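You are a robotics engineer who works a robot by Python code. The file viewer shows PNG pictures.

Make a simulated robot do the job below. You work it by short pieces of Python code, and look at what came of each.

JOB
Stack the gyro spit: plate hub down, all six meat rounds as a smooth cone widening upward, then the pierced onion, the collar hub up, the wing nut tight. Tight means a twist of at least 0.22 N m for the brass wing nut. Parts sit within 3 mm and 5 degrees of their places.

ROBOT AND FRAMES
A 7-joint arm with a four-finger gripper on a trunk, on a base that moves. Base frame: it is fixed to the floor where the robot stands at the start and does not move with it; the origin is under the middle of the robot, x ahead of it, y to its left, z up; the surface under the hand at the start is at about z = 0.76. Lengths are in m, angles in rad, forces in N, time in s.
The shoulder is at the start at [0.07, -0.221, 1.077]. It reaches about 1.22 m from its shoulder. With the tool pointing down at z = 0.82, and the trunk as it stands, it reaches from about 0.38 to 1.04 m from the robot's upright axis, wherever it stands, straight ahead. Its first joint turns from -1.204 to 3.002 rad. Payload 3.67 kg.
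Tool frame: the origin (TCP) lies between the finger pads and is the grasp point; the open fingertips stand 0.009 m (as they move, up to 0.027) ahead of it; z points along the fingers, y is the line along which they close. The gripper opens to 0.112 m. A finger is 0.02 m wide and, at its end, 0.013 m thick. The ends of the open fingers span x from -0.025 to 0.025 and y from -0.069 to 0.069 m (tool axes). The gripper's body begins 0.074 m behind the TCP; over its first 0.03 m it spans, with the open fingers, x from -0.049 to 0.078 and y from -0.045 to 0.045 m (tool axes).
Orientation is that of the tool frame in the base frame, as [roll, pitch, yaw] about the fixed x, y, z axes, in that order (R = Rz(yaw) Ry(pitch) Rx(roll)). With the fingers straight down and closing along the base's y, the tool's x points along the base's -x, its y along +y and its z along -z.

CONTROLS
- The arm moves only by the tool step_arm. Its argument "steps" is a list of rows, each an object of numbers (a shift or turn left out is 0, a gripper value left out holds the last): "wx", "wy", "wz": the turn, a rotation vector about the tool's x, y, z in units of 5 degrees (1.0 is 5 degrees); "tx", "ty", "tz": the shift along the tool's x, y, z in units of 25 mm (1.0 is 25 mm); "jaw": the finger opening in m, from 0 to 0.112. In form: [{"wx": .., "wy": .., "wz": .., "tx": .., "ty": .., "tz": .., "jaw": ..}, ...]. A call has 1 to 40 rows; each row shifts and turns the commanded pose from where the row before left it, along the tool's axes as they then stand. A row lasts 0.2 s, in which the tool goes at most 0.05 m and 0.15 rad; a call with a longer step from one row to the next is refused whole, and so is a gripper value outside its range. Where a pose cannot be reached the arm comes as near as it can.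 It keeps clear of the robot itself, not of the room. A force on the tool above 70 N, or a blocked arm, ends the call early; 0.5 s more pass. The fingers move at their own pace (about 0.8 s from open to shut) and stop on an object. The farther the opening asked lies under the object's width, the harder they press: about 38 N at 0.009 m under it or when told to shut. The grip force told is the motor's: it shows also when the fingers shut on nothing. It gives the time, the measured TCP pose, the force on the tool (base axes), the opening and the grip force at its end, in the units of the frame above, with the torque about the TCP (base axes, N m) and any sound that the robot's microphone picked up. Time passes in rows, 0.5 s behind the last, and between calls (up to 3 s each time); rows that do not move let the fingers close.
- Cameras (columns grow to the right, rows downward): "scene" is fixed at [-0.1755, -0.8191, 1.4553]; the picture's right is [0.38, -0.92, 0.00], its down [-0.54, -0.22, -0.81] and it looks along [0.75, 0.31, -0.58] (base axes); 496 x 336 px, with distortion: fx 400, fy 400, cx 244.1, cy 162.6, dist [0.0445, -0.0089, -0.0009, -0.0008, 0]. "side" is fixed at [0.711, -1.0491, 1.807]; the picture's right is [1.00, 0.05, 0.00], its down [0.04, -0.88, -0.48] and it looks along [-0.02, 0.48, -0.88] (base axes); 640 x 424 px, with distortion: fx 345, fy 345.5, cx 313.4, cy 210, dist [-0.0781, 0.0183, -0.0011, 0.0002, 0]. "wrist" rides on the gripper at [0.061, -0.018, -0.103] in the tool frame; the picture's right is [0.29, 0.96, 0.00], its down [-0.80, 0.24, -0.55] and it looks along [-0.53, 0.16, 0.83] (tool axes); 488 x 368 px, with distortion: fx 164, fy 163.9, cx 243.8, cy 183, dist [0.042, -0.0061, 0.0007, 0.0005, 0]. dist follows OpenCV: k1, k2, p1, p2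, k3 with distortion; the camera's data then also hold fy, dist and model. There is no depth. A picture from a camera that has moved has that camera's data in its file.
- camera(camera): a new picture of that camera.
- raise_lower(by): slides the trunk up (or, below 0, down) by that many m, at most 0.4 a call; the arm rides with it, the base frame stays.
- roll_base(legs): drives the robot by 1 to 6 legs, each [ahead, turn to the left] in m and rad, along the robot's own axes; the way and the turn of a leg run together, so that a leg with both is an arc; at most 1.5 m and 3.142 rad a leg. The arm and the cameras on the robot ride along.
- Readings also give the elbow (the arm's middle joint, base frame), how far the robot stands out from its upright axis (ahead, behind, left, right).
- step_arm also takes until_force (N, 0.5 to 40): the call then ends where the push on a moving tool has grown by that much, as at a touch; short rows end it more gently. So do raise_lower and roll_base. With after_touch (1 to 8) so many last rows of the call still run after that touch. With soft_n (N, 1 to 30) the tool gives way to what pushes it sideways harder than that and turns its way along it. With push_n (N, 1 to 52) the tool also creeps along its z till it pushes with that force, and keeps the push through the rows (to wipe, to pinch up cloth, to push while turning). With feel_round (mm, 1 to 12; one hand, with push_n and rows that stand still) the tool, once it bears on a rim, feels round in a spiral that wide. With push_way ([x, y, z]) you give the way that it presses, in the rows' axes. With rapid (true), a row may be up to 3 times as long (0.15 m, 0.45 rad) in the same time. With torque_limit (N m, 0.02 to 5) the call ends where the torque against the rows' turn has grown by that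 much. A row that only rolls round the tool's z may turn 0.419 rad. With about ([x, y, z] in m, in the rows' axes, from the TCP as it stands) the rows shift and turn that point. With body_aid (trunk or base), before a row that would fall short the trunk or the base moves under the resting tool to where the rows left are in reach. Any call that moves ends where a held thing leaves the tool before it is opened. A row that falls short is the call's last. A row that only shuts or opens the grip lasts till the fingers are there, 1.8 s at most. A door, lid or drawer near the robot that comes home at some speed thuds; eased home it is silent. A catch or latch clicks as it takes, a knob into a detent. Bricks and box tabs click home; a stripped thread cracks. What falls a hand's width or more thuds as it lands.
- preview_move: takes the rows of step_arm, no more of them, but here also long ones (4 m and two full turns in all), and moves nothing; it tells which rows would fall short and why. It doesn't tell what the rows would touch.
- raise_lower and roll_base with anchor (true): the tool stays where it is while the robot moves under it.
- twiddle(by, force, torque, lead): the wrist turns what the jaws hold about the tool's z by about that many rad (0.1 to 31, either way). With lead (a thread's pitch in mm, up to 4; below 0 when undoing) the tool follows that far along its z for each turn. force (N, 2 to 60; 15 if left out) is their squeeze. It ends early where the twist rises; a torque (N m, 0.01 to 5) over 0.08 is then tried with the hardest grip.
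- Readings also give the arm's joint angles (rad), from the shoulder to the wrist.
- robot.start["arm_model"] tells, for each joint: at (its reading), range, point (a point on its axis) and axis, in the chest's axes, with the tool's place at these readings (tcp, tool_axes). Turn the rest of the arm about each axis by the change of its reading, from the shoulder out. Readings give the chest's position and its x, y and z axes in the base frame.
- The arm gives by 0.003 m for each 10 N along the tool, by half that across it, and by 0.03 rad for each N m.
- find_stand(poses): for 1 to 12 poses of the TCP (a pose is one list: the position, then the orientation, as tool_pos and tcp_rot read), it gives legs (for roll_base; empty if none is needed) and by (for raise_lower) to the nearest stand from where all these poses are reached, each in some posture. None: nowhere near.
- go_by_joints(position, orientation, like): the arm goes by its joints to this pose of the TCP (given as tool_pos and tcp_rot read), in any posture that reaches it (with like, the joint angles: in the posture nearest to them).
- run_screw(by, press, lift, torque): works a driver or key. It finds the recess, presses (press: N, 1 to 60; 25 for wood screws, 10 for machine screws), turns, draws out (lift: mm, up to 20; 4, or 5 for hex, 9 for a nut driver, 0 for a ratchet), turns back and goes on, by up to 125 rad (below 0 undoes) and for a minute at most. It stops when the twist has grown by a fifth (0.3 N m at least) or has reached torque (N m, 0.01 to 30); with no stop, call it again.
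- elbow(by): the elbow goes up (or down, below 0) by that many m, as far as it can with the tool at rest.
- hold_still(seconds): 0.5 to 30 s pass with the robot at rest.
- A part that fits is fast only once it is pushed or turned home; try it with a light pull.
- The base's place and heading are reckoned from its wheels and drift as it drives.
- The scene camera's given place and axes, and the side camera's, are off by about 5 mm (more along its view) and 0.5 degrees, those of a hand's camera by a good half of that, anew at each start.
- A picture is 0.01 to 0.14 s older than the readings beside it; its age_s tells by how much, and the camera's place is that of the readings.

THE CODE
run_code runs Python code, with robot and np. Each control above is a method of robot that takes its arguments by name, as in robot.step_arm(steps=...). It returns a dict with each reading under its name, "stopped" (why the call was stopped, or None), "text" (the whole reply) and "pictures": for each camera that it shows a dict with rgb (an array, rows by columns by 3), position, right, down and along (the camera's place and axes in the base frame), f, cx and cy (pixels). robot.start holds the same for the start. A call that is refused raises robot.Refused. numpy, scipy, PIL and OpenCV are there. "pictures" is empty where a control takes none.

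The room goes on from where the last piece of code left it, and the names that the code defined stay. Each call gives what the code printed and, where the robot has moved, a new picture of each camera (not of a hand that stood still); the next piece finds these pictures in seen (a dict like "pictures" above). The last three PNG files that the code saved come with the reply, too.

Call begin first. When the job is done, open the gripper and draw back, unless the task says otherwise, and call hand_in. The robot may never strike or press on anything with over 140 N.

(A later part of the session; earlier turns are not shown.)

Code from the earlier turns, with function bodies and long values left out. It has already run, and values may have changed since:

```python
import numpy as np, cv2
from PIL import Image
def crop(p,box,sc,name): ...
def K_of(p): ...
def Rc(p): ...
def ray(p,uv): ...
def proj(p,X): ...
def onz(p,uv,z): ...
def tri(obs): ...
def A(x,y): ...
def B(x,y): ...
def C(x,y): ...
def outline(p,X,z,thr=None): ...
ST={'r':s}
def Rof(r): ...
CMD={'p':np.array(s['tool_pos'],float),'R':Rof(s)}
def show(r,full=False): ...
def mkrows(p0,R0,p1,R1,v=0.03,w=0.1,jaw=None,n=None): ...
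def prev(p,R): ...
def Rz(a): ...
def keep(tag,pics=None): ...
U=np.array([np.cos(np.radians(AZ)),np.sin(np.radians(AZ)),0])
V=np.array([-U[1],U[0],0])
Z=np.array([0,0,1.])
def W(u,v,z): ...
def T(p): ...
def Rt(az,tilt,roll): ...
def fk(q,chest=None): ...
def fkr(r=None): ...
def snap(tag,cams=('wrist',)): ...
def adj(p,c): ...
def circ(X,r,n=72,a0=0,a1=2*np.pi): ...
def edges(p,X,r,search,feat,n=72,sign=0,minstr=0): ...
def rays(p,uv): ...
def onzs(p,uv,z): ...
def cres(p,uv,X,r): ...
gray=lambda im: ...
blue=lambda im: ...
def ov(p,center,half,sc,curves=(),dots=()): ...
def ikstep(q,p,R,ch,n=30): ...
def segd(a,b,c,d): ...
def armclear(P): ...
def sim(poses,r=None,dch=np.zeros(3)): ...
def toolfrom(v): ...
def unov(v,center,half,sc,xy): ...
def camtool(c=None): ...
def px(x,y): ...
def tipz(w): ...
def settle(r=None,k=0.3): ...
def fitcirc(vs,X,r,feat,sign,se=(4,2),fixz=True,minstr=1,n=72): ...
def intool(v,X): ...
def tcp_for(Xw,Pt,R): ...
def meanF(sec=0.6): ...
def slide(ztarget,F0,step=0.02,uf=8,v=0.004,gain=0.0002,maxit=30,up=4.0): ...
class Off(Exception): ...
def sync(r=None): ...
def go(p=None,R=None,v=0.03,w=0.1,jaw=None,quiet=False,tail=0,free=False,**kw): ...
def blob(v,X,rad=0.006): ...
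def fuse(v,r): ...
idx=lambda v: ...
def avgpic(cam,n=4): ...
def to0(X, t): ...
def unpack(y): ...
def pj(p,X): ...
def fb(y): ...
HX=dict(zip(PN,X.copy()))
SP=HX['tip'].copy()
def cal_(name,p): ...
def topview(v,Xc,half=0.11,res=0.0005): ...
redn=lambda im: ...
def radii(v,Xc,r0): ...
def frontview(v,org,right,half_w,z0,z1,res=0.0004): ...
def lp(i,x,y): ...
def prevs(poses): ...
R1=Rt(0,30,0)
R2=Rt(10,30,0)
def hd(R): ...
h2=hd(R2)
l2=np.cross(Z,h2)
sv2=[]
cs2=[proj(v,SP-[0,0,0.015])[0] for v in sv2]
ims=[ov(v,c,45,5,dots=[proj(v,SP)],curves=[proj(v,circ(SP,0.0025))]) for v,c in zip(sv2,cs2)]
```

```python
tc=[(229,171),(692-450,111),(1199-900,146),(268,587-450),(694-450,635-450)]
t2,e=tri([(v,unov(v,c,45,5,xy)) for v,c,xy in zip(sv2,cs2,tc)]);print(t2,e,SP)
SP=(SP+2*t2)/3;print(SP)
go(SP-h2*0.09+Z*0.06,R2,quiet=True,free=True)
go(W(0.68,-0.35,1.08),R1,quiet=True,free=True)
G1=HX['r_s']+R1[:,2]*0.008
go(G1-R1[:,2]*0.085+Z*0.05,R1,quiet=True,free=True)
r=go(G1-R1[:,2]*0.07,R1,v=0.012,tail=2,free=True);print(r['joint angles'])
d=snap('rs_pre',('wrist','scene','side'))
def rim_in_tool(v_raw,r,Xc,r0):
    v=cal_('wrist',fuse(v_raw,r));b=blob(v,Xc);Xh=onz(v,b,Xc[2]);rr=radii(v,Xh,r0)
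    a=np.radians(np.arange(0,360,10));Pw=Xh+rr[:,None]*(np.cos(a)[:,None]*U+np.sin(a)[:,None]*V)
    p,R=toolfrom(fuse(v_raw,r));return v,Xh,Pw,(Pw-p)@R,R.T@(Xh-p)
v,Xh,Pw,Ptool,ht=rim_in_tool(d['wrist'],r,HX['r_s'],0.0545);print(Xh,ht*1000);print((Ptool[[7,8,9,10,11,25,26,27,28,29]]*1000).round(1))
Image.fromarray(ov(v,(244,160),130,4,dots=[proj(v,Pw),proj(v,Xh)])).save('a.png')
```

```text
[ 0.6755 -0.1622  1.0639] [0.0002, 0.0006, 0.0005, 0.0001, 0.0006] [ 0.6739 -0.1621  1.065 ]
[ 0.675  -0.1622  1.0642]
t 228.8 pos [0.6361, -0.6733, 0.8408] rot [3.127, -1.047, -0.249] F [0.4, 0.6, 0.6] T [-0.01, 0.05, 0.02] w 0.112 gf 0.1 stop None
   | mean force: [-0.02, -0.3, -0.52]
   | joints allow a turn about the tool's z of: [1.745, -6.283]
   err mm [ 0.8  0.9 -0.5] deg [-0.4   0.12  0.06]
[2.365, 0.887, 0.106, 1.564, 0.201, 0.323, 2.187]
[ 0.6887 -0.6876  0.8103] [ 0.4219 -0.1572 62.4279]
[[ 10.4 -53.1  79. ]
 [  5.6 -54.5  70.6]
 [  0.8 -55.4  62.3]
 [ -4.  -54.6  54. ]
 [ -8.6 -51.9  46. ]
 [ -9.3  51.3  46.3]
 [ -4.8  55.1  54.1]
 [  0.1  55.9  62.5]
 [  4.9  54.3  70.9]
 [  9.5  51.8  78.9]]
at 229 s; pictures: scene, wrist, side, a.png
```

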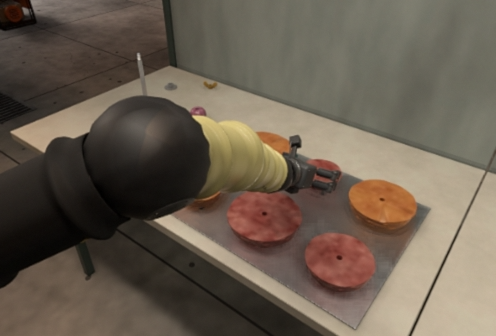

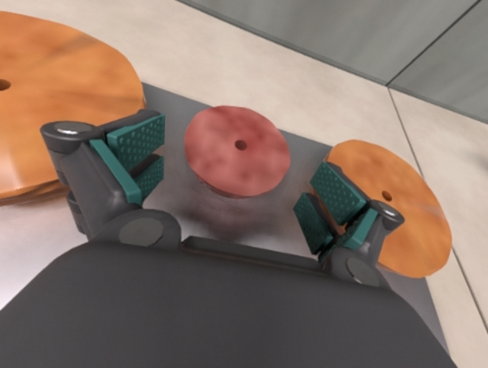

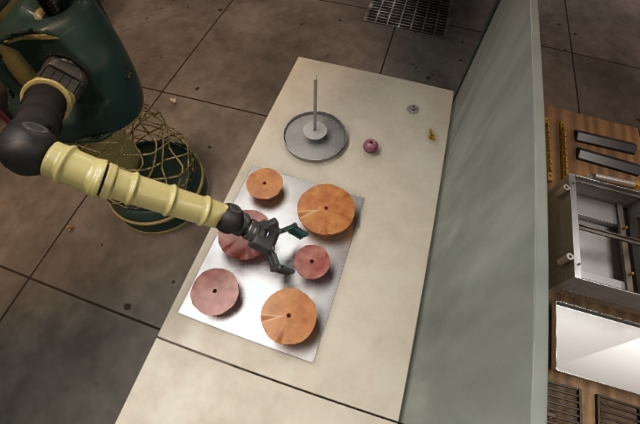

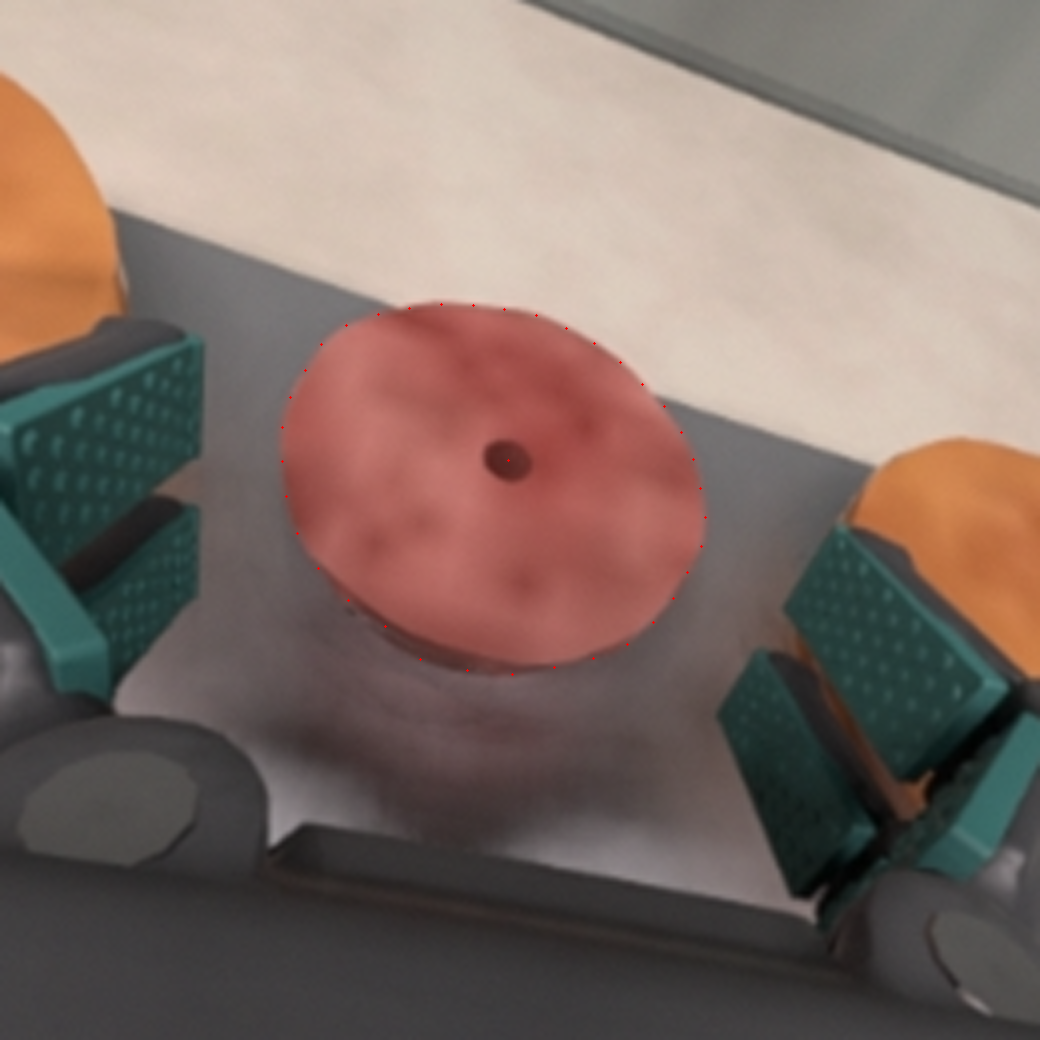

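```python
r=go(CMD['p']+R1[:,2]*0.05+R1[:,0]*0.0003,v=0.005,until_force=4,tail=2)
d=snap('rs_pre2')
v,Xh,Pw,Ptool,ht=rim_in_tool(d['wrist'],r,HX['r_s'],0.0545);print(Xh,ht*1000)
if not r['stopped']:
    r=go(CMD['p']+R1@(np.array([0,ht[1]*0.7,ht[2]+0.008])),v=0.003,until_force=4,tail=2)
    d=snap('rs_in')
    v,Xh,Pw,Ptool,ht=rim_in_tool(d['wrist'],r,HX['r_s'],0.0545);print(Xh,ht*1000)
crop(d['wrist'],(0,0,488,368),2.5,'a.png')
```

```text
t 231.5 pos [0.6785, -0.6855, 0.8177] rot [3.13, -1.046, -0.249] F [0.2, 0.4, -0.3] T [0.02, 0.0, -0.01] w 0.112 gf 0.0 stop None
   | mean force: [0.58, 0.22, 0.35]
   | joints allow a turn about the tool's z of: [1.92, -6.283]
   err mm [ 1.  -0.3  1.3] deg [-0.18  0.12  0.19]
[ 0.6879 -0.6873  0.8103] [-0.9626 -0.6289 12.2676]
t 233.5 pos [0.6976, -0.6886, 0.8055] rot [3.13, -1.046, -0.249] F [0.0, 0.1, 0.4] T [0.02, -0.02, -0.04] w 0.112 gf 0.0 stop None
   | mean force: [0.39, 0.07, 0.23]
   | joints allow a turn about the tool's z of: [1.92, -6.283]
   err mm [ 3.   0.7 -0.8] deg [-0.18  0.12  0.19]
[ 0.6893 -0.6873  0.8103] [-0.4022  0.6696 -8.9781]
at 234 s; pictures: scene, wrist, side, a.png
```

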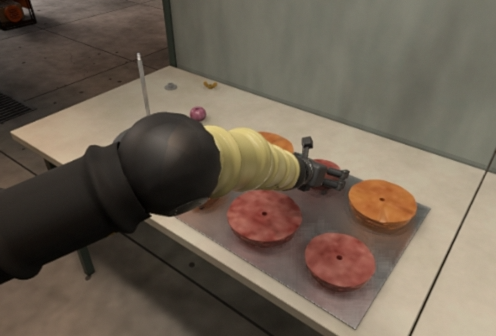

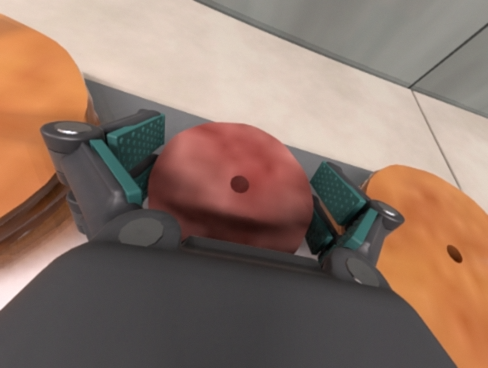

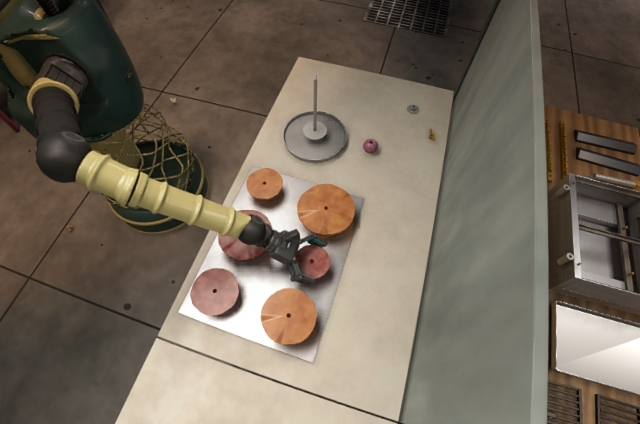

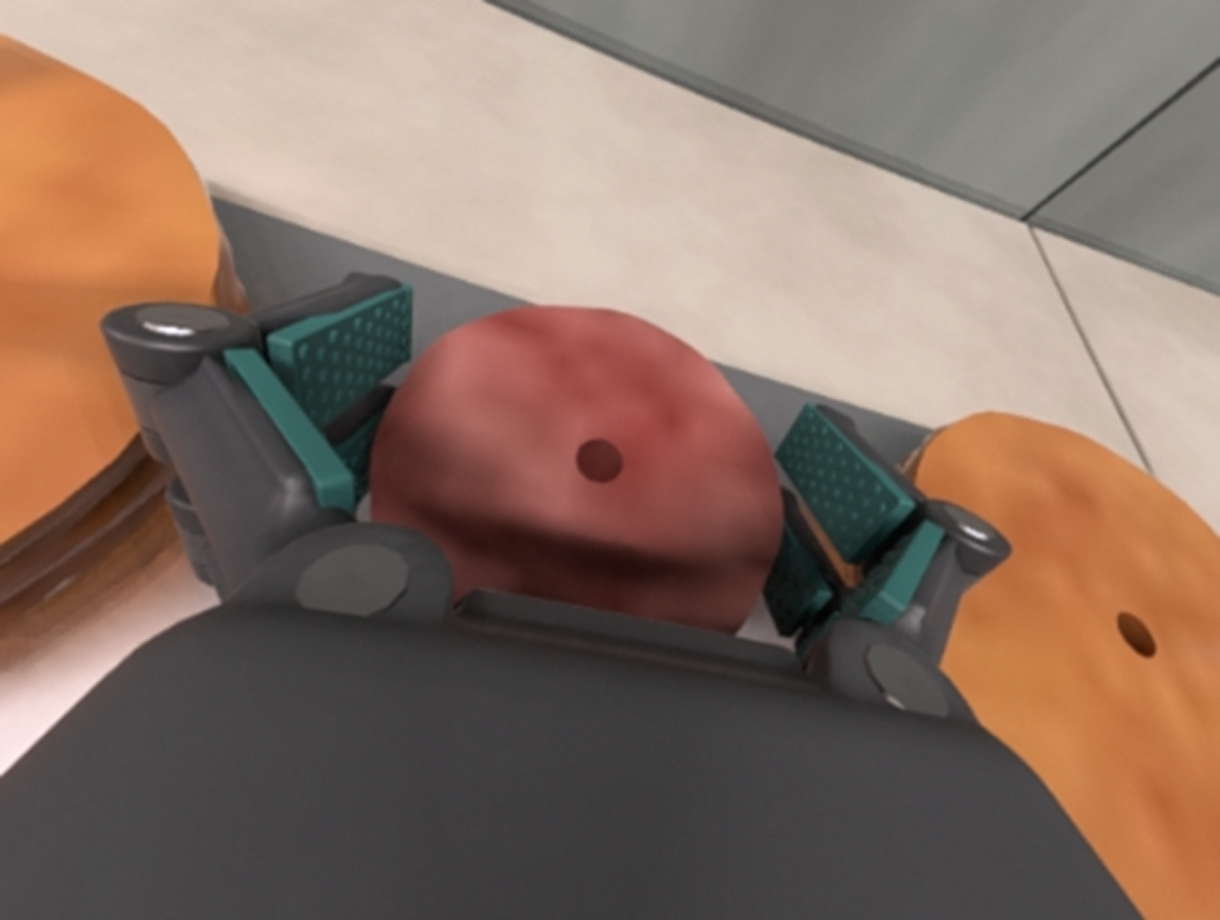

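```python
r=go(jaw=0.099,tail=4)
d0=snap('rs_grip');v,Xh,Pw,Ptool,ht=rim_in_tool(d0['wrist'],r,HX['r_s'],0.0545);print(Xh,ht*1000)
r=go(CMD['p']+Z*0.04,v=0.005,tail=3)
d1=snap('rs_up',('wrist','scene','side'))
ct=camtool()
def ctv(vraw): q=dict(ct);q['rgb']=vraw['rgb'];return q
print(blob(ctv(d0['wrist']),ht),blob(ctv(d1['wrist']),ht))
Image.fromarray(np.hstack([ov(v,(240,180),90,4) for v in (d0['wrist'],d1['wrist'])])).save('a.png')
```

```text
t 234.9 pos [0.6975, -0.689, 0.8056] rot [3.132, -1.046, -0.251] F [-0.2, 0.5, 0.7] T [-0.07, 0.11, -0.01] w 0.108 gf 31.7 stop None
   | mean force: [-0.26, 0.1, 0.18]
   | joints allow a turn about the tool's z of: [1.92, -6.283]
   err mm [ 2.9  0.3 -0.7] deg [-0.13  0.1   0.18]
[ 0.6897 -0.6876  0.8103] [-0.3026  0.4542 -8.5595]
t 237.8 pos [0.6957, -0.6883, 0.8476] rot [3.132, -1.047, -0.253] F [-0.3, -0.2, -2.9] T [0.01, -0.02, 0.0] w 0.108 gf 30.9 stop None
   | mean force: [0.07, 0.09, -2.62]
   | joints allow a turn about the tool's z of: [1.92, -6.283]
   err mm [1.1 1.  1.3] deg [-0.14  0.05  0.06]
[239.5976 184.0412] [239.3809 183.6126]
at 238 s; pictures: scene, wrist, side, a.png
```

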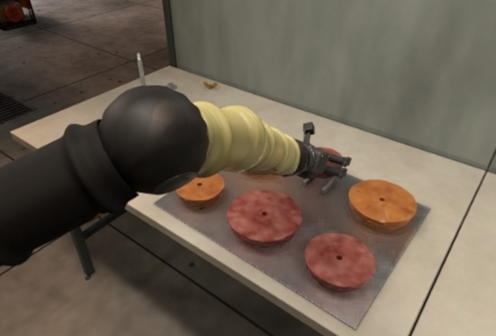

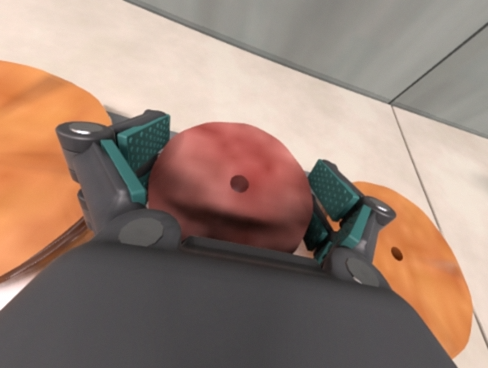

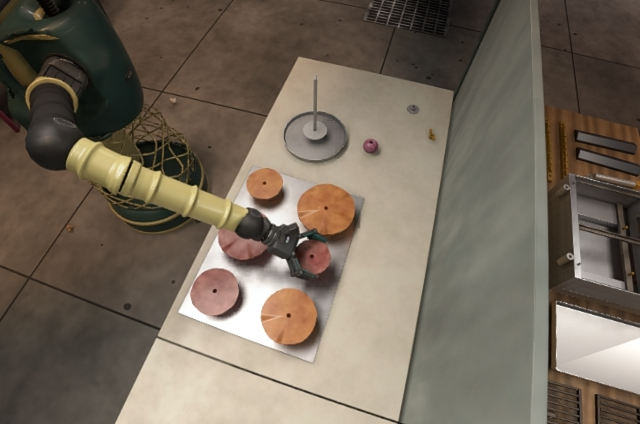

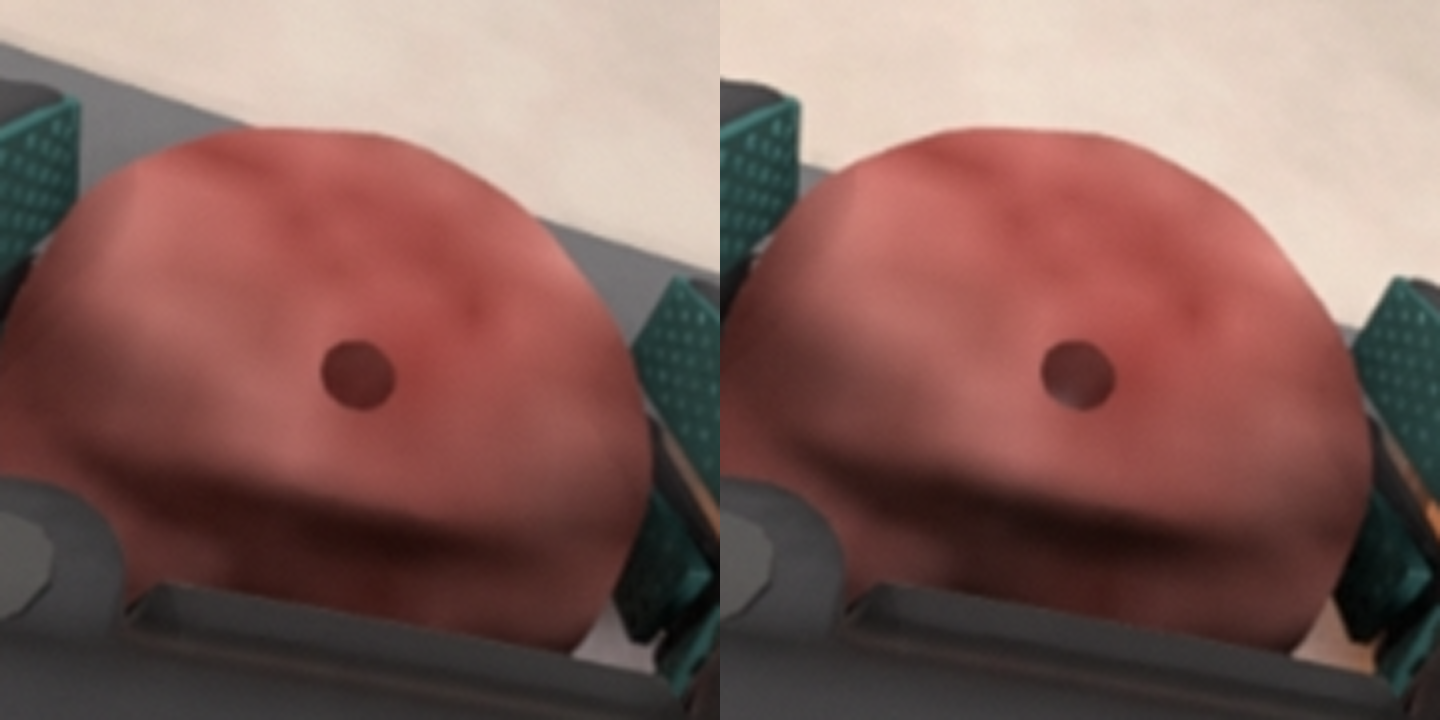

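```python
Pt=ht.copy()
go(W(0.78,-0.45,1.0),R1,v=0.025,quiet=True,free=True)
go(W(0.72,-0.25,1.15),R1,v=0.025,quiet=True,free=True)
go(tcp_for(SP+Z*0.085,Pt,R2),R2,v=0.025,quiet=True,free=True,tail=1)
go(tcp_for(SP+Z*0.05,Pt,R2),R2,v=0.01,quiet=True,free=True,tail=1)
r=go(tcp_for(SP+Z*0.04,Pt,R2),R2,v=0.005,tail=3,free=True);F0=np.array(r['mean force'])
d=snap('rs_above',('wrist','scene','side'))
def hole_fixed(d,Xg):
    oo=[]
    for cn in('scene','side'):
        v=cal_(cn,d[cn]);b=blob(v,Xg)
        if b is not None:oo.append((v,b));print(cn,b,'on level of guess:',((onz(v,b,Xg[2])-Xg)*1000).round(1))
    if len(oo)==2:
        X_,e=tri(oo);print('hole',X_,e);return X_
hole_fixed(d,SP+Z*0.04);print(blob(ctv(d['wrist']),ht))
r=go(tcp_for(SP+Z*0.0,Pt,R2),R2,v=0.002,until_force=4,tail=2)
d=snap('rs_on',('wrist','scene','side'))
Image.fromarray(np.hstack([ov(d['wrist'],(240,180),40,6),ov(d['scene'],(138,48),30,8),ov(d['side'],(315,70),30,8)])).save('a.png')
```

```text
t 248.4 pos [0.6825, -0.1626, 1.1001] rot [-3.138, -1.045, -0.091] F [0.7, -0.5, -2.7] T [0.0, -0.03, -0.02] w 0.108 gf 31.8 stop None
   | mean force: [0.02, -0.33, -2.63]
   | joints allow a turn about the tool's z of: [1.571, -1.92]
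   err mm [-0.1 -0.2 -0.1] deg [0.11 0.12 0.01]
[239.4104 183.4523]
t 253.0 pos [0.6837, -0.1642, 1.0639] rot [-3.139, -1.044, -0.093] F [-1.4, 1.9, -2.1] T [0.05, -0.01, -0.03] w 0.108 gf 32.0 stop stopped in row 21: the force on the tool changed by as much as was asked; the commanded pose now lies on the row's line, as far along as the tool got
   | joints allow a turn about the tool's z of: [2.269, -1.571]
   | stopped in row 21: the force on the tool changed by as much as was asked; the commanded pose now lies on the row's line, as far along as the tool got
   err mm [ 1.1 -1.8  3.7] deg [ 0.09  0.18 -0.15]
at 253 s; pictures: scene, wrist, side, a.png
```

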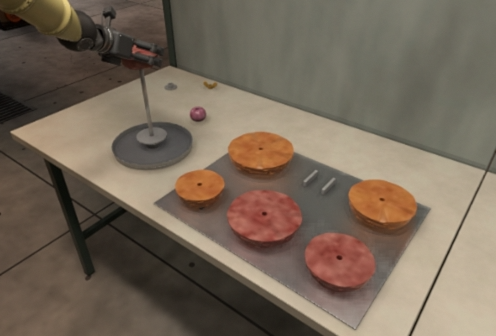

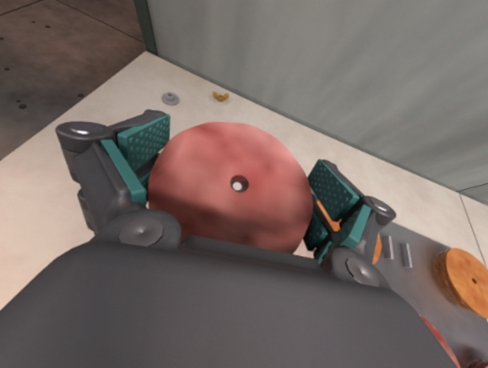

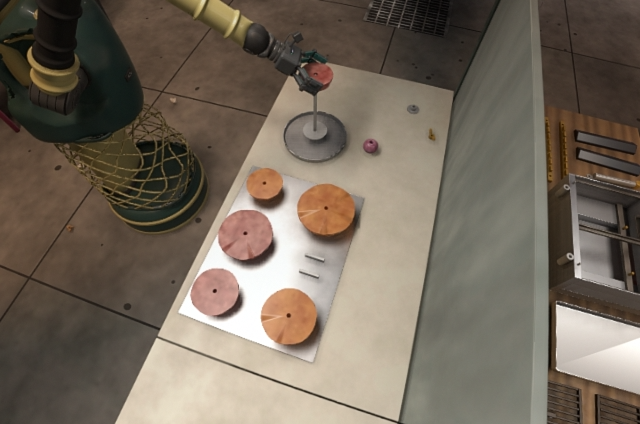

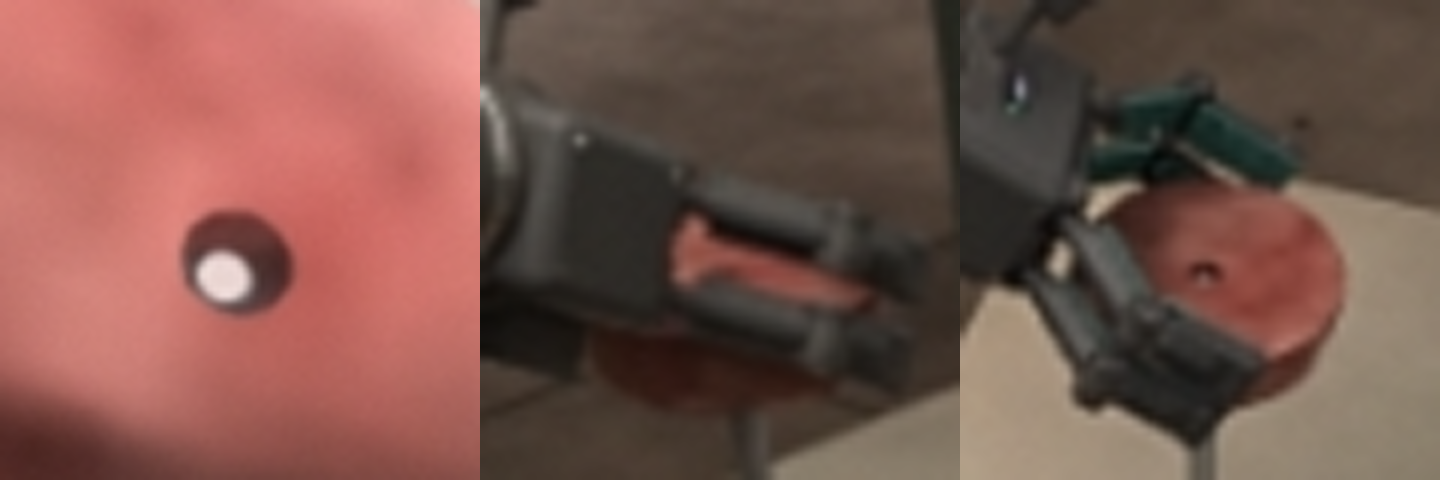

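```python
def slide(ztarget,F0,step=0.02,uf=8,v=0.004,gain=0.0002,maxit=30,up=4.0):
    for i in range(maxit):
        if CMD['p'][2]<=ztarget+1e-4: return 'there'
        p=CMD['p'].copy();p[2]=max(ztarget,p[2]-step)
        r=go(p,v=v,until_force=uf,quiet=True);st=r['stopped']
        F,r=meanF(0.5);dF=F-F0
        print('z %.4f'%r['tool_pos'][2],'xy',r['tool_pos'][:2],'cmd',CMD['p'],'dF',dF.round(1),'T',r['torque'],'w',r['width'],'STOP' if st else '')
        lat=np.r_[dF[:2],0]
        if np.linalg.norm(lat)>1.2: go(CMD['p']+np.clip(lat*gain,-0.001,0.001),quiet=True)
        if dF[2]>up or st: return 'force'
go(CMD['p']+[-0.0005,0.0008,0],quiet=True)
res=slide(0.845,F0,step=0.028,v=0.005);print(res)
if res=='there': print(slide(0.822,F0,step=0.03,v=0.0015,uf=5,up=2.0))
```

```text
z 1.0354 xy [0.6828, -0.1633] cmd [ 0.6821 -0.1616  1.0359] dF [-0.2 -1.1  0.3] T [-0.09, -0.03, 0.01] w 0.108 
z 1.0095 xy [0.6818, -0.1621] cmd [ 0.6821 -0.1616  1.0079] dF [-0.9 -2.6  0.6] T [-0.07, 0.01, 0.01] w 0.108 
z 0.9799 xy [0.6827, -0.1629] cmd [ 0.6819 -0.1621  0.9799] dF [2.1 0.9 0.1] T [-0.04, -0.02, -0.01] w 0.108 
z 0.9530 xy [0.6828, -0.1629] cmd [ 0.6823 -0.1619  0.9519] dF [-0.2  0.1 -0.1] T [-0.03, -0.03, 0.0] w 0.108 
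z 0.9254 xy [0.6818, -0.1628] cmd [ 0.6823 -0.1619  0.9239] dF [-0.1  0.4 -0.5] T [0.0, -0.01, 0.05] w 0.108 
z 0.8984 xy [0.6821, -0.1617] cmd [ 0.6823 -0.1619  0.8959] dF [ 0.   0.4 -0. ] T [0.01, -0.02, 0.0] w 0.108 
z 0.8692 xy [0.6826, -0.1637] cmd [ 0.6823 -0.1619  0.8679] dF [-0.1  0.6 -0.4] T [0.01, -0.01, -0.03] w 0.108 
z 0.8479 xy [0.6813, -0.1644] cmd [ 0.6823 -0.1619  0.845 ] dF [ 0.3  0.2 -0. ] T [0.01, -0.03, 0.01] w 0.108 
there
t 275.5 pos [0.6827, -0.1621, 0.8329] rot [3.137, -1.046, -0.085] F [-0.3, -1.4, -0.9] T [-0.11, 0.01, -0.02] w 0.108 gf 31.0 stop stopped in row 13: the force on the tool changed by as much as was asked; the commanded pose now lies on the row's line, as far along as the tool got
   | joints allow a turn about the tool's z of: [2.269, -1.396]
   | stopped in row 13: the force on the tool changed by as much as was asked; the commanded pose now lies on the row's line, as far along as the tool got
   err mm [ 0.4 -0.2 10.9] deg [-0.13  0.08 -0.05]
z 0.8329 xy [0.6827, -0.1621] cmd [ 0.6823 -0.1619  0.8329] dF [ 1.  -1.2  1.5] T [-0.08, -0.01, 0.0] w 0.108 STOP
force
at 276 s; pictures: scene, wrist, side
```

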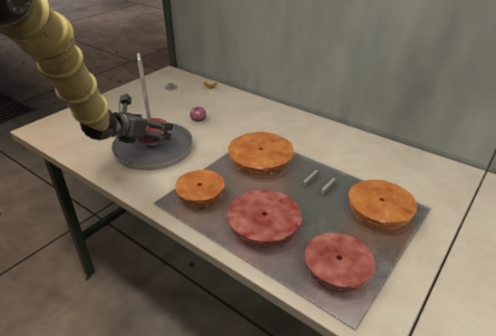

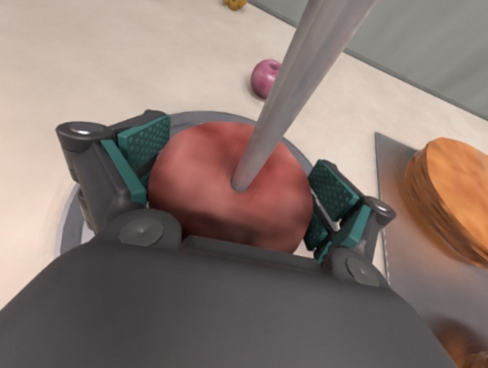

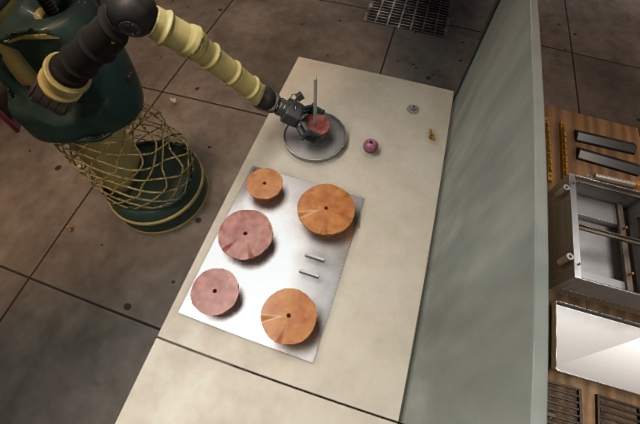

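```python
r=go(CMD['p']-Z*0.0007,tail=3)
go(jaw=0.112,tail=3)
go(CMD['p']-R2[:,2]*0.075,v=0.006,until_force=5,tail=1)
d=snap('rs_done',('wrist','scene','side'))
crop(d['wrist'],(0,0,488,368),2.5,'a.png')
```

```text
t 277.2 pos [0.6826, -0.1624, 0.8328] rot [3.138, -1.043, -0.085] F [-0.6, 1.1, 0.9] T [-0.05, 0.02, 0.01] w 0.108 gf 31.4 stop None
   | mean force: [0.08, 0.71, 0.25]
   | joints allow a turn about the tool's z of: [2.269, -1.396]
   err mm [ 0.1 -0.2  0.6] deg [-0.09  0.25  0.  ]
t 278.4 pos [0.6829, -0.1615, 0.8312] rot [3.138, -1.043, -0.087] F [-0.1, -0.8, -0.6] T [0.01, 0.03, 0.0] w 0.1118 gf 0.2 stop None
   | mean force: [0.16, 0.08, 0.06]
   | joints allow a turn about the tool's z of: [2.269, -1.396]
   err mm [ 0.4  0.7 -1. ] deg [-0.09  0.25 -0.11]
t 281.9 pos [0.6172, -0.1575, 0.8701] rot [3.138, -1.043, -0.087] F [0.1, 0.6, -0.7] T [0.01, 0.0, 0.0] w 0.1118 gf 0.0 stop None
   | joints allow a turn about the tool's z of: [2.269, -1.222]
   err mm [-0.6 -1.1  0.4] deg [-0.09  0.25 -0.11]
at 282 s; pictures: scene, wrist, side, a.png
```

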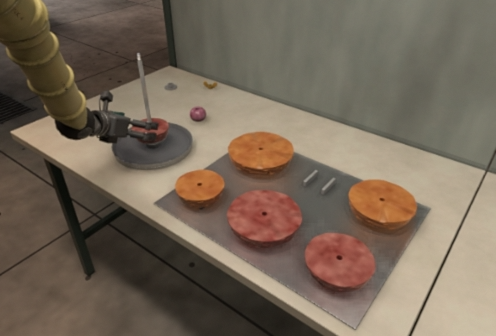

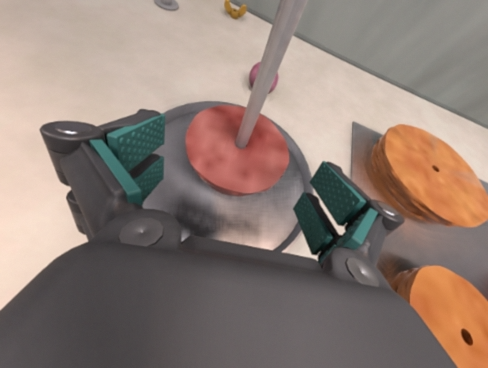

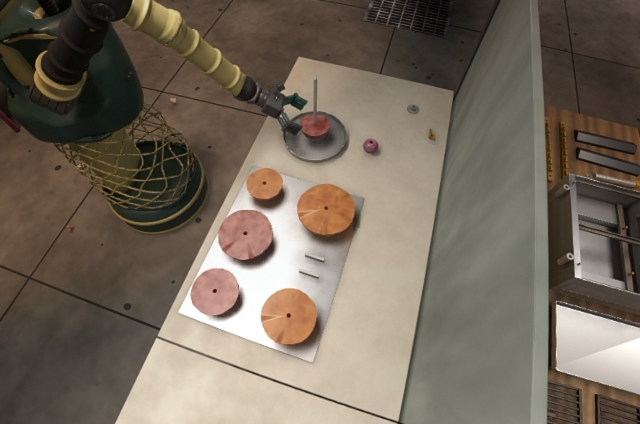

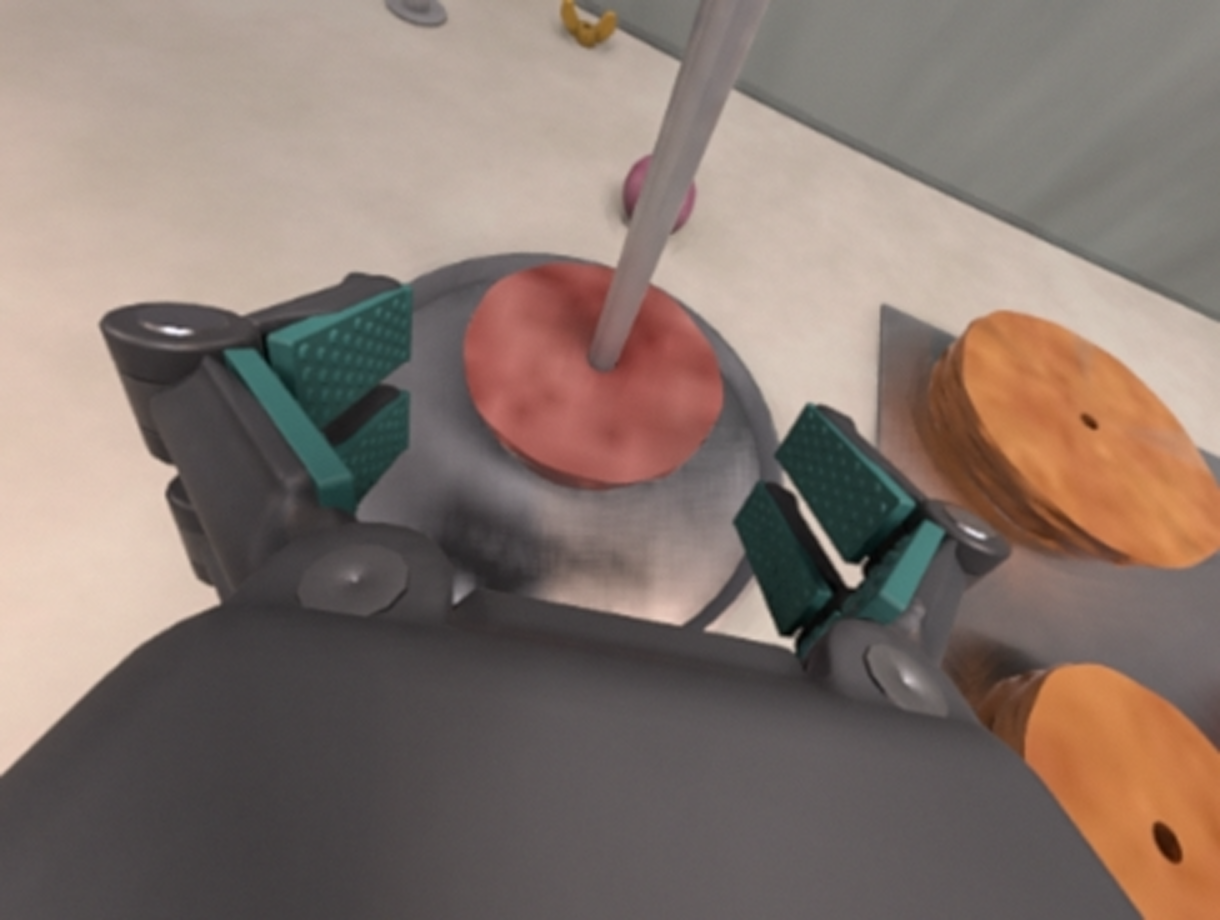

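```python
go(CMD['p']-h2*0.05+Z*0.05,v=0.02,quiet=True,free=True)
go(W(0.50,-0.10,0.92),Rt(0,10,-90),quiet=True,free=True,jaw=0.044,w=0.12)
def lowtip(w): return np.array([0,-w/2-0.013,tipz(w)])     # outer corner of the lower fingertip
def padtip(w): return np.array([0,-w/2,tipz(w)])
for t in (14,10,6,2):
    R=Rt(0,t,-90)
    go(tcp_for(W(0.555,-0.12,0.775),lowtip(0.044),R),R,v=0.015,quiet=True,free=True,tail=2)
    F0,_=meanF(0.5);T0=np.array(ST['r']['torque'])
    r=go(CMD['p']-Z*0.02,v=0.0015,until_force=3,quiet=True)
    F,r=meanF(0.5);sync();print('tilt',t,'tip corner z',(CMD['p']+CMD['R']@lowtip(0.044))[2].round(4),'dF',(F-F0).round(1),'dT',(np.array(r['torque'])-T0)@V)
    go(CMD['p']+Z*0.01,v=0.005,quiet=True)
print(ST['r']['joint angles'])
```

```text
t 292.2 pos [0.4876, -0.2556, 0.7995] rot [1.816, 0.0, 1.305] F [-0.5, -0.5, 1.7] T [-0.01, -0.03, -0.01] w 0.0432 gf 0.0 stop stopped in row 14: the force on the tool changed by as much as was asked; the commanded pose now lies on the row's line, as far along as the tool got
   | joints allow a turn about the tool's z of: [3.491, -0.524]
   | stopped in row 14: the force on the tool changed by as much as was asked; the commanded pose now lies on the row's line, as far along as the tool got
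   err mm [-0.9  0.5  4. ] deg [ 0.01  0.03 -0.13]
tilt 14 tip corner z 0.7582 dF [-0.2  0.8  2. ] dT -0.021910610683350366
t 298.5 pos [0.4847, -0.2548, 0.7986] rot [1.749, 0.002, 1.308] F [-0.6, 0.4, 0.8] T [0.05, -0.02, -0.01] w 0.0431 gf 0.0 stop stopped in row 13: the force on the tool changed by as much as was asked; the commanded pose now lies on the row's line, as far along as the tool got
   | joints allow a turn about the tool's z of: [3.491, -0.524]
   | stopped in row 13: the force on the tool changed by as much as was asked; the commanded pose now lies on the row's line, as far along as the tool got
   err mm [-1.7 -0.4  4.5] deg [-0.04  0.16 -0.01]
tilt 10 tip corner z 0.7589 dF [-0.6  0.4  1.6] dT -0.023048271307141408
t 304.1 pos [0.4841, -0.2543, 0.7985] rot [1.674, 0.0, 1.313] F [0.1, 1.2, 2.1] T [-0.01, 0.07, -0.02] w 0.0432 gf 0.0 stop stopped in row 12: the force on the tool changed by as much as was asked; the commanded pose now lies on the row's line, as far along as the tool got
   | joints allow a turn about the tool's z of: [3.491, -0.524]
   | stopped in row 12: the force on the tool changed by as much as was asked; the commanded pose now lies on the row's line, as far along as the tool got
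   err mm [ 0.8 -0.2  5.8] deg [-0.05 -0.05  0.2 ]
tilt 6 tip corner z 0.7605 dF [-0.   0.6  2. ] dT 0.07465934894617689
t 309.4 pos [0.4788, -0.2536, 0.8015] rot [1.601, -0.003, 1.303] F [0.0, 1.2, 2.2] T [-0.01, 0.04, -0.01] w 0.0429 gf 0.1 stop stopped in row 10: the force on the tool changed by as much as was asked; the commanded pose now lies on the row's line, as far along as the tool got
   | joints allow a turn about the tool's z of: [3.316, -0.524]
   | stopped in row 10: the force on the tool changed by as much as was asked; the commanded pose now lies on the row's line, as far along as the tool got
   err mm [-1.3 -0.2 10.3] deg [ 0.07 -0.2  -0.21]
tilt 2 tip corner z 0.7649 dF [0.2 0.7 2.6] dT 0.09916657838697217
[2.185, -0.126, -0.009, 2.238, 0.356, 1.564, 1.669]
at 311 s; pictures: scene, wrist, side
```

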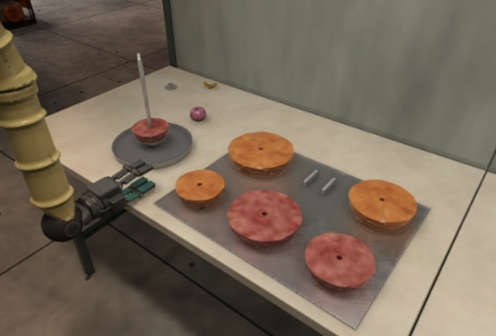

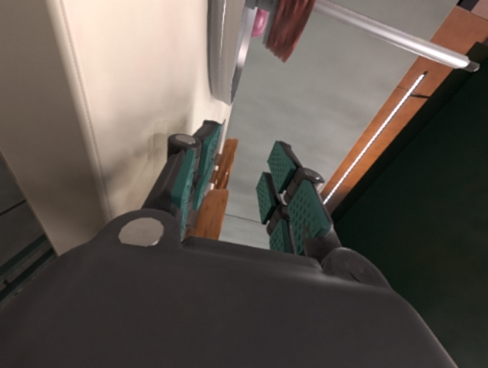

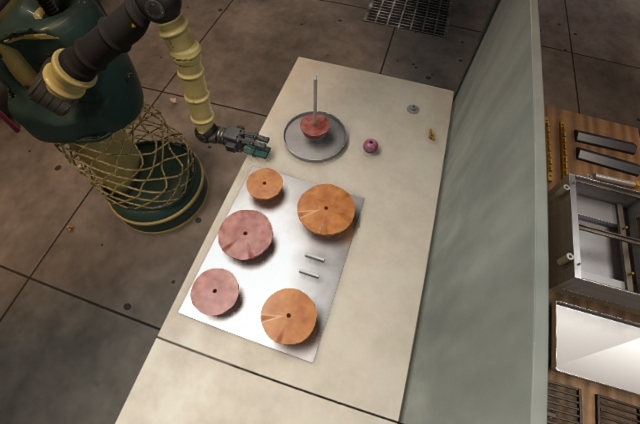

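```python
RB={'r_s':.046,'o_s':.054,'r_m':.062,'o_m':.070,'r_l':.078,'o_l':.086};TRAY=0.7637
def insert(n,d,az=0,w=0.044,t=9):
    R=Rt(az,t,-90);h=hd(R);c=np.r_[HX[n][:2],0]
    go(tcp_for(c-h*(RB[n]+0.016)+Z*(TRAY+0.010),lowtip(w),R),R,v=0.012,quiet=True,free=True,tail=1,jaw=w)
    r=go(CMD['p']-Z*0.018,v=0.0015,until_force=3,quiet=True)
    print('touch: tip corner z',(CMD['p']+R@lowtip(w))[2].round(4))
    r=go(CMD['p']+Z*0.0012,quiet=True,tail=3);print('F',r['mean force'])
    pt=CMD['p']+R@padtip(w)
    r=go(CMD['p']+h*((c-pt)@h-RB[n]+d),v=0.002,until_force=5,tail=3)
    pt=CMD['p']+R@padtip(w);print('depth',RB[n]-(c-pt)@h)
    return R,h
go(CMD['p']+Z*0.03-U*0.04,v=0.015,quiet=True,free=True)
go(W(0.49,-0.265,0.825),Rt(0,9,-90),v=0.02,quiet=True,free=True)
R,h=insert('o_s',0.019)
d=snap('os_in',('wrist','scene','side'))
def sideview(vraw,x=0.025):
    yy,zz=np.meshgrid(np.arange(0.07,-0.06,-0.0003),np.arange(-0.09,0.2,0.0003),indexing='ij')
    Pw=np.c_[np.full(yy.size,x),yy.ravel(),zz.ravel()];uv=proj(ct,Pw).astype(np.float32).reshape(*yy.shape,2)
    im=cv2.remap(vraw['rgb'],uv[...,0],uv[...,1],cv2.INTER_CUBIC);return (255*(im/255.)**0.7).astype(np.uint8)
def wview(vraw,sc=4):
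    """wrist picture turned upright for the side pinch"""
    M=cv2.getRotationMatrix2D((238,140),-90+16.5,sc);M[:,2]+=[550-238,260-140]
    im=cv2.warpAffine(vraw['rgb'],M,(1100,520),flags=cv2.INTER_CUBIC);return (255*(im/255.)**0.75).astype(np.uint8)
def wview(vraw,sc=4):
    M=cv2.getRotationMatrix2D((238,130),90+16.5,sc);M[:,2]+=[550-238,260-130]
    im=cv2.warpAffine(vraw['rgb'],M,(1100,520),flags=cv2.INTER_CUBIC);return (255*(im/255.)**0.75).astype(np.uint8)
Image.fromarray(wview(d['wrist'])).save('a.png')
hole_fixed(d,HX['o_s'])
```

```text
t 317.4 pos [0.4232, -0.3892, 0.8028] rot [1.732, -0.002, 1.313] F [-0.4, 0.9, 1.7] T [0.04, 0.03, -0.03] w 0.0431 gf 0.2 stop stopped in row 9: the force on the tool changed by as much as was asked; the commanded pose now lies on the row's line, as far along as the tool got
   | joints allow a turn about the tool's z of: [2.618, -5.236]
   | stopped in row 9: the force on the tool changed by as much as was asked; the commanded pose now lies on the row's line, as far along as the tool got
   err mm [-0.2 -0.9  8.5] deg [0.12 0.14 0.2 ]
touch: tip corner z 0.7641
F [0.0, 0.02, 0.06]
t 322.5 pos [0.4546, -0.3972, 0.8026] rot [1.732, -0.002, 1.313] F [0.3, 0.4, -0.5] T [0.04, -0.02, 0.02] w 0.0437 gf 0.1 stop None
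   | mean force: [-0.39, -0.07, 0.21]
   | joints allow a turn about the tool's z of: [2.618, -5.236]
   err mm [-0.9 -0.2 -1.4] deg [0.12 0.14 0.2 ]
depth 0.019000000000000024
side [263.266  182.1935] on level of guess: [-2.6  1.6  0. ]
at 323 s; pictures: scene, wrist, side, a.png
```

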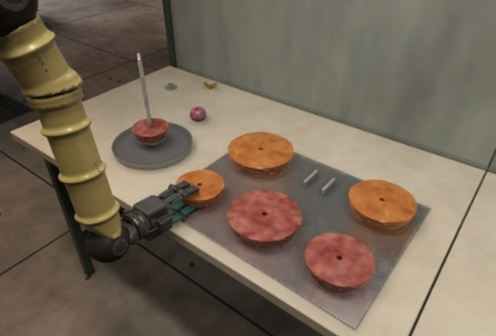

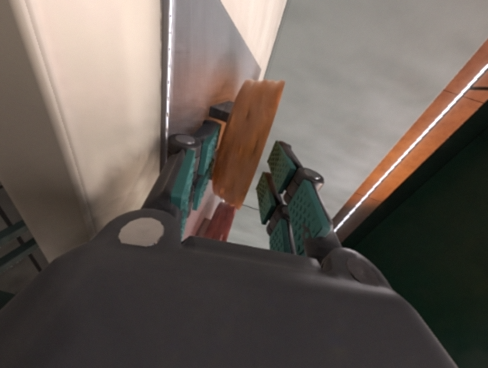

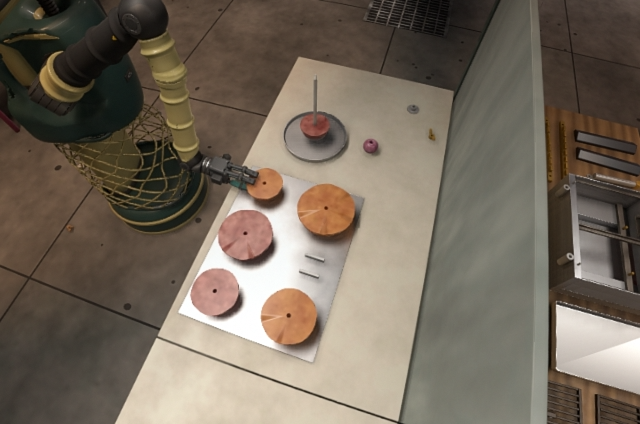

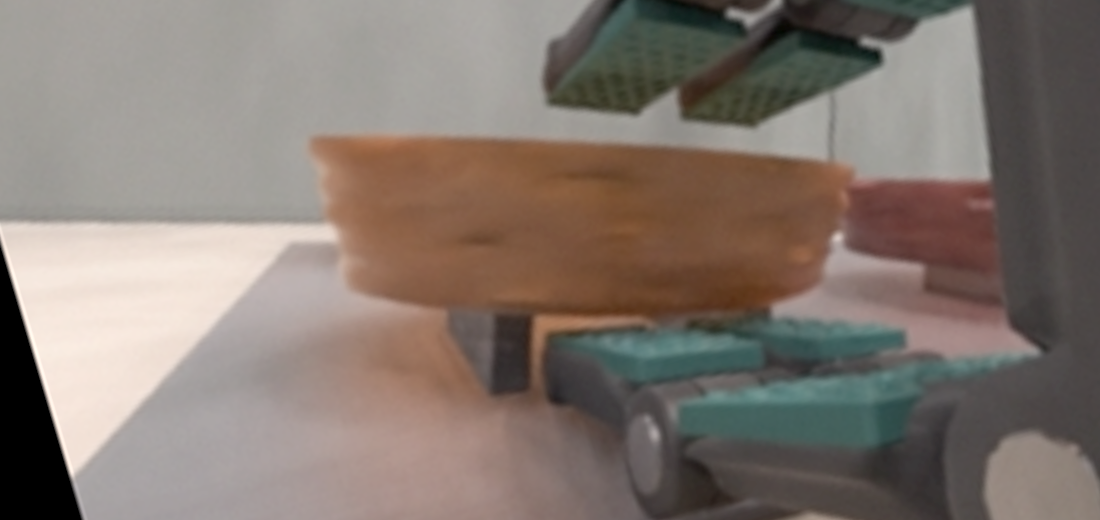

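```python
def pinch(n,d,az=0,th=6):
    R=Rt(az,th,-90);h=hd(R);c=np.r_[HX[n][:2],0];L=RB[n]+0.032
    E=c+h*(0.032-L*np.cos(np.radians(th)))+Z*(0.780+L*np.sin(np.radians(th)))
    p=E-R@np.array([0,-0.015,tipz(0.03)-d]);print('shift',(p-CMD['p'])*1000)
    go(p,R,v=0.002,w=0.02,quiet=True)
    for j in (0.040,0.036,0.032):
        r=go(jaw=j,tail=1,quiet=True);print(j,r['width'],r['grasp_force'],r['force'])
    r=go(jaw=0.026,tail=2,quiet=True);print(r['width'],r['grasp_force'],r['force'])
    r=go(jaw=0.012,tail=3)
pinch('o_s',0.019)
d0=snap('os_pinch',('wrist','scene','side'))
r=go(CMD['p']+Z*0.015,v=0.003,tail=3)
d1=snap('os_lift',('wrist','scene','side'))
Image.fromarray(np.vstack([wview(d0['wrist']),wview(d1['wrist'])])).save('a.png')
```

```text
shift [-2.3669  0.3727  0.7435]
0.04 0.0399 0.6 [0.2, -0.1, -1.1]
0.036 0.036 1.0 [-0.2, -1.0, -0.3]
0.032 0.032 0.5 [-1.3, 0.4, -0.8]
0.0302 16.1 [0.3, 0.7, 0.4]
t 327.5 pos [0.4528, -0.3967, 0.8043] rot [1.683, 0.0, 1.312] F [-0.1, 0.5, -0.2] T [0.03, 0.01, 0.01] w 0.0302 gf 38.3 stop None
   | mean force: [-0.14, 0.26, -0.08]
   | joints allow a turn about the tool's z of: [2.618, -5.236]
   err mm [-0.3 -0.1 -0.4] deg [0.11 0.41 0.22]
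t 329.2 pos [0.453, -0.3984, 0.8181] rot [1.679, 0.004, 1.31] F [0.5, -0.2, -3.7] T [0.08, 0.22, 0.02] w 0.0301 gf 36.1 stop None
   | mean force: [0.06, 0.15, -3.8]
   | joints allow a turn about the tool's z of: [2.618, -5.236]
   err mm [-0.1 -1.8 -1.6] deg [-0.17  0.25  0.11]
at 329 s; pictures: scene, wrist, side, a.png
```

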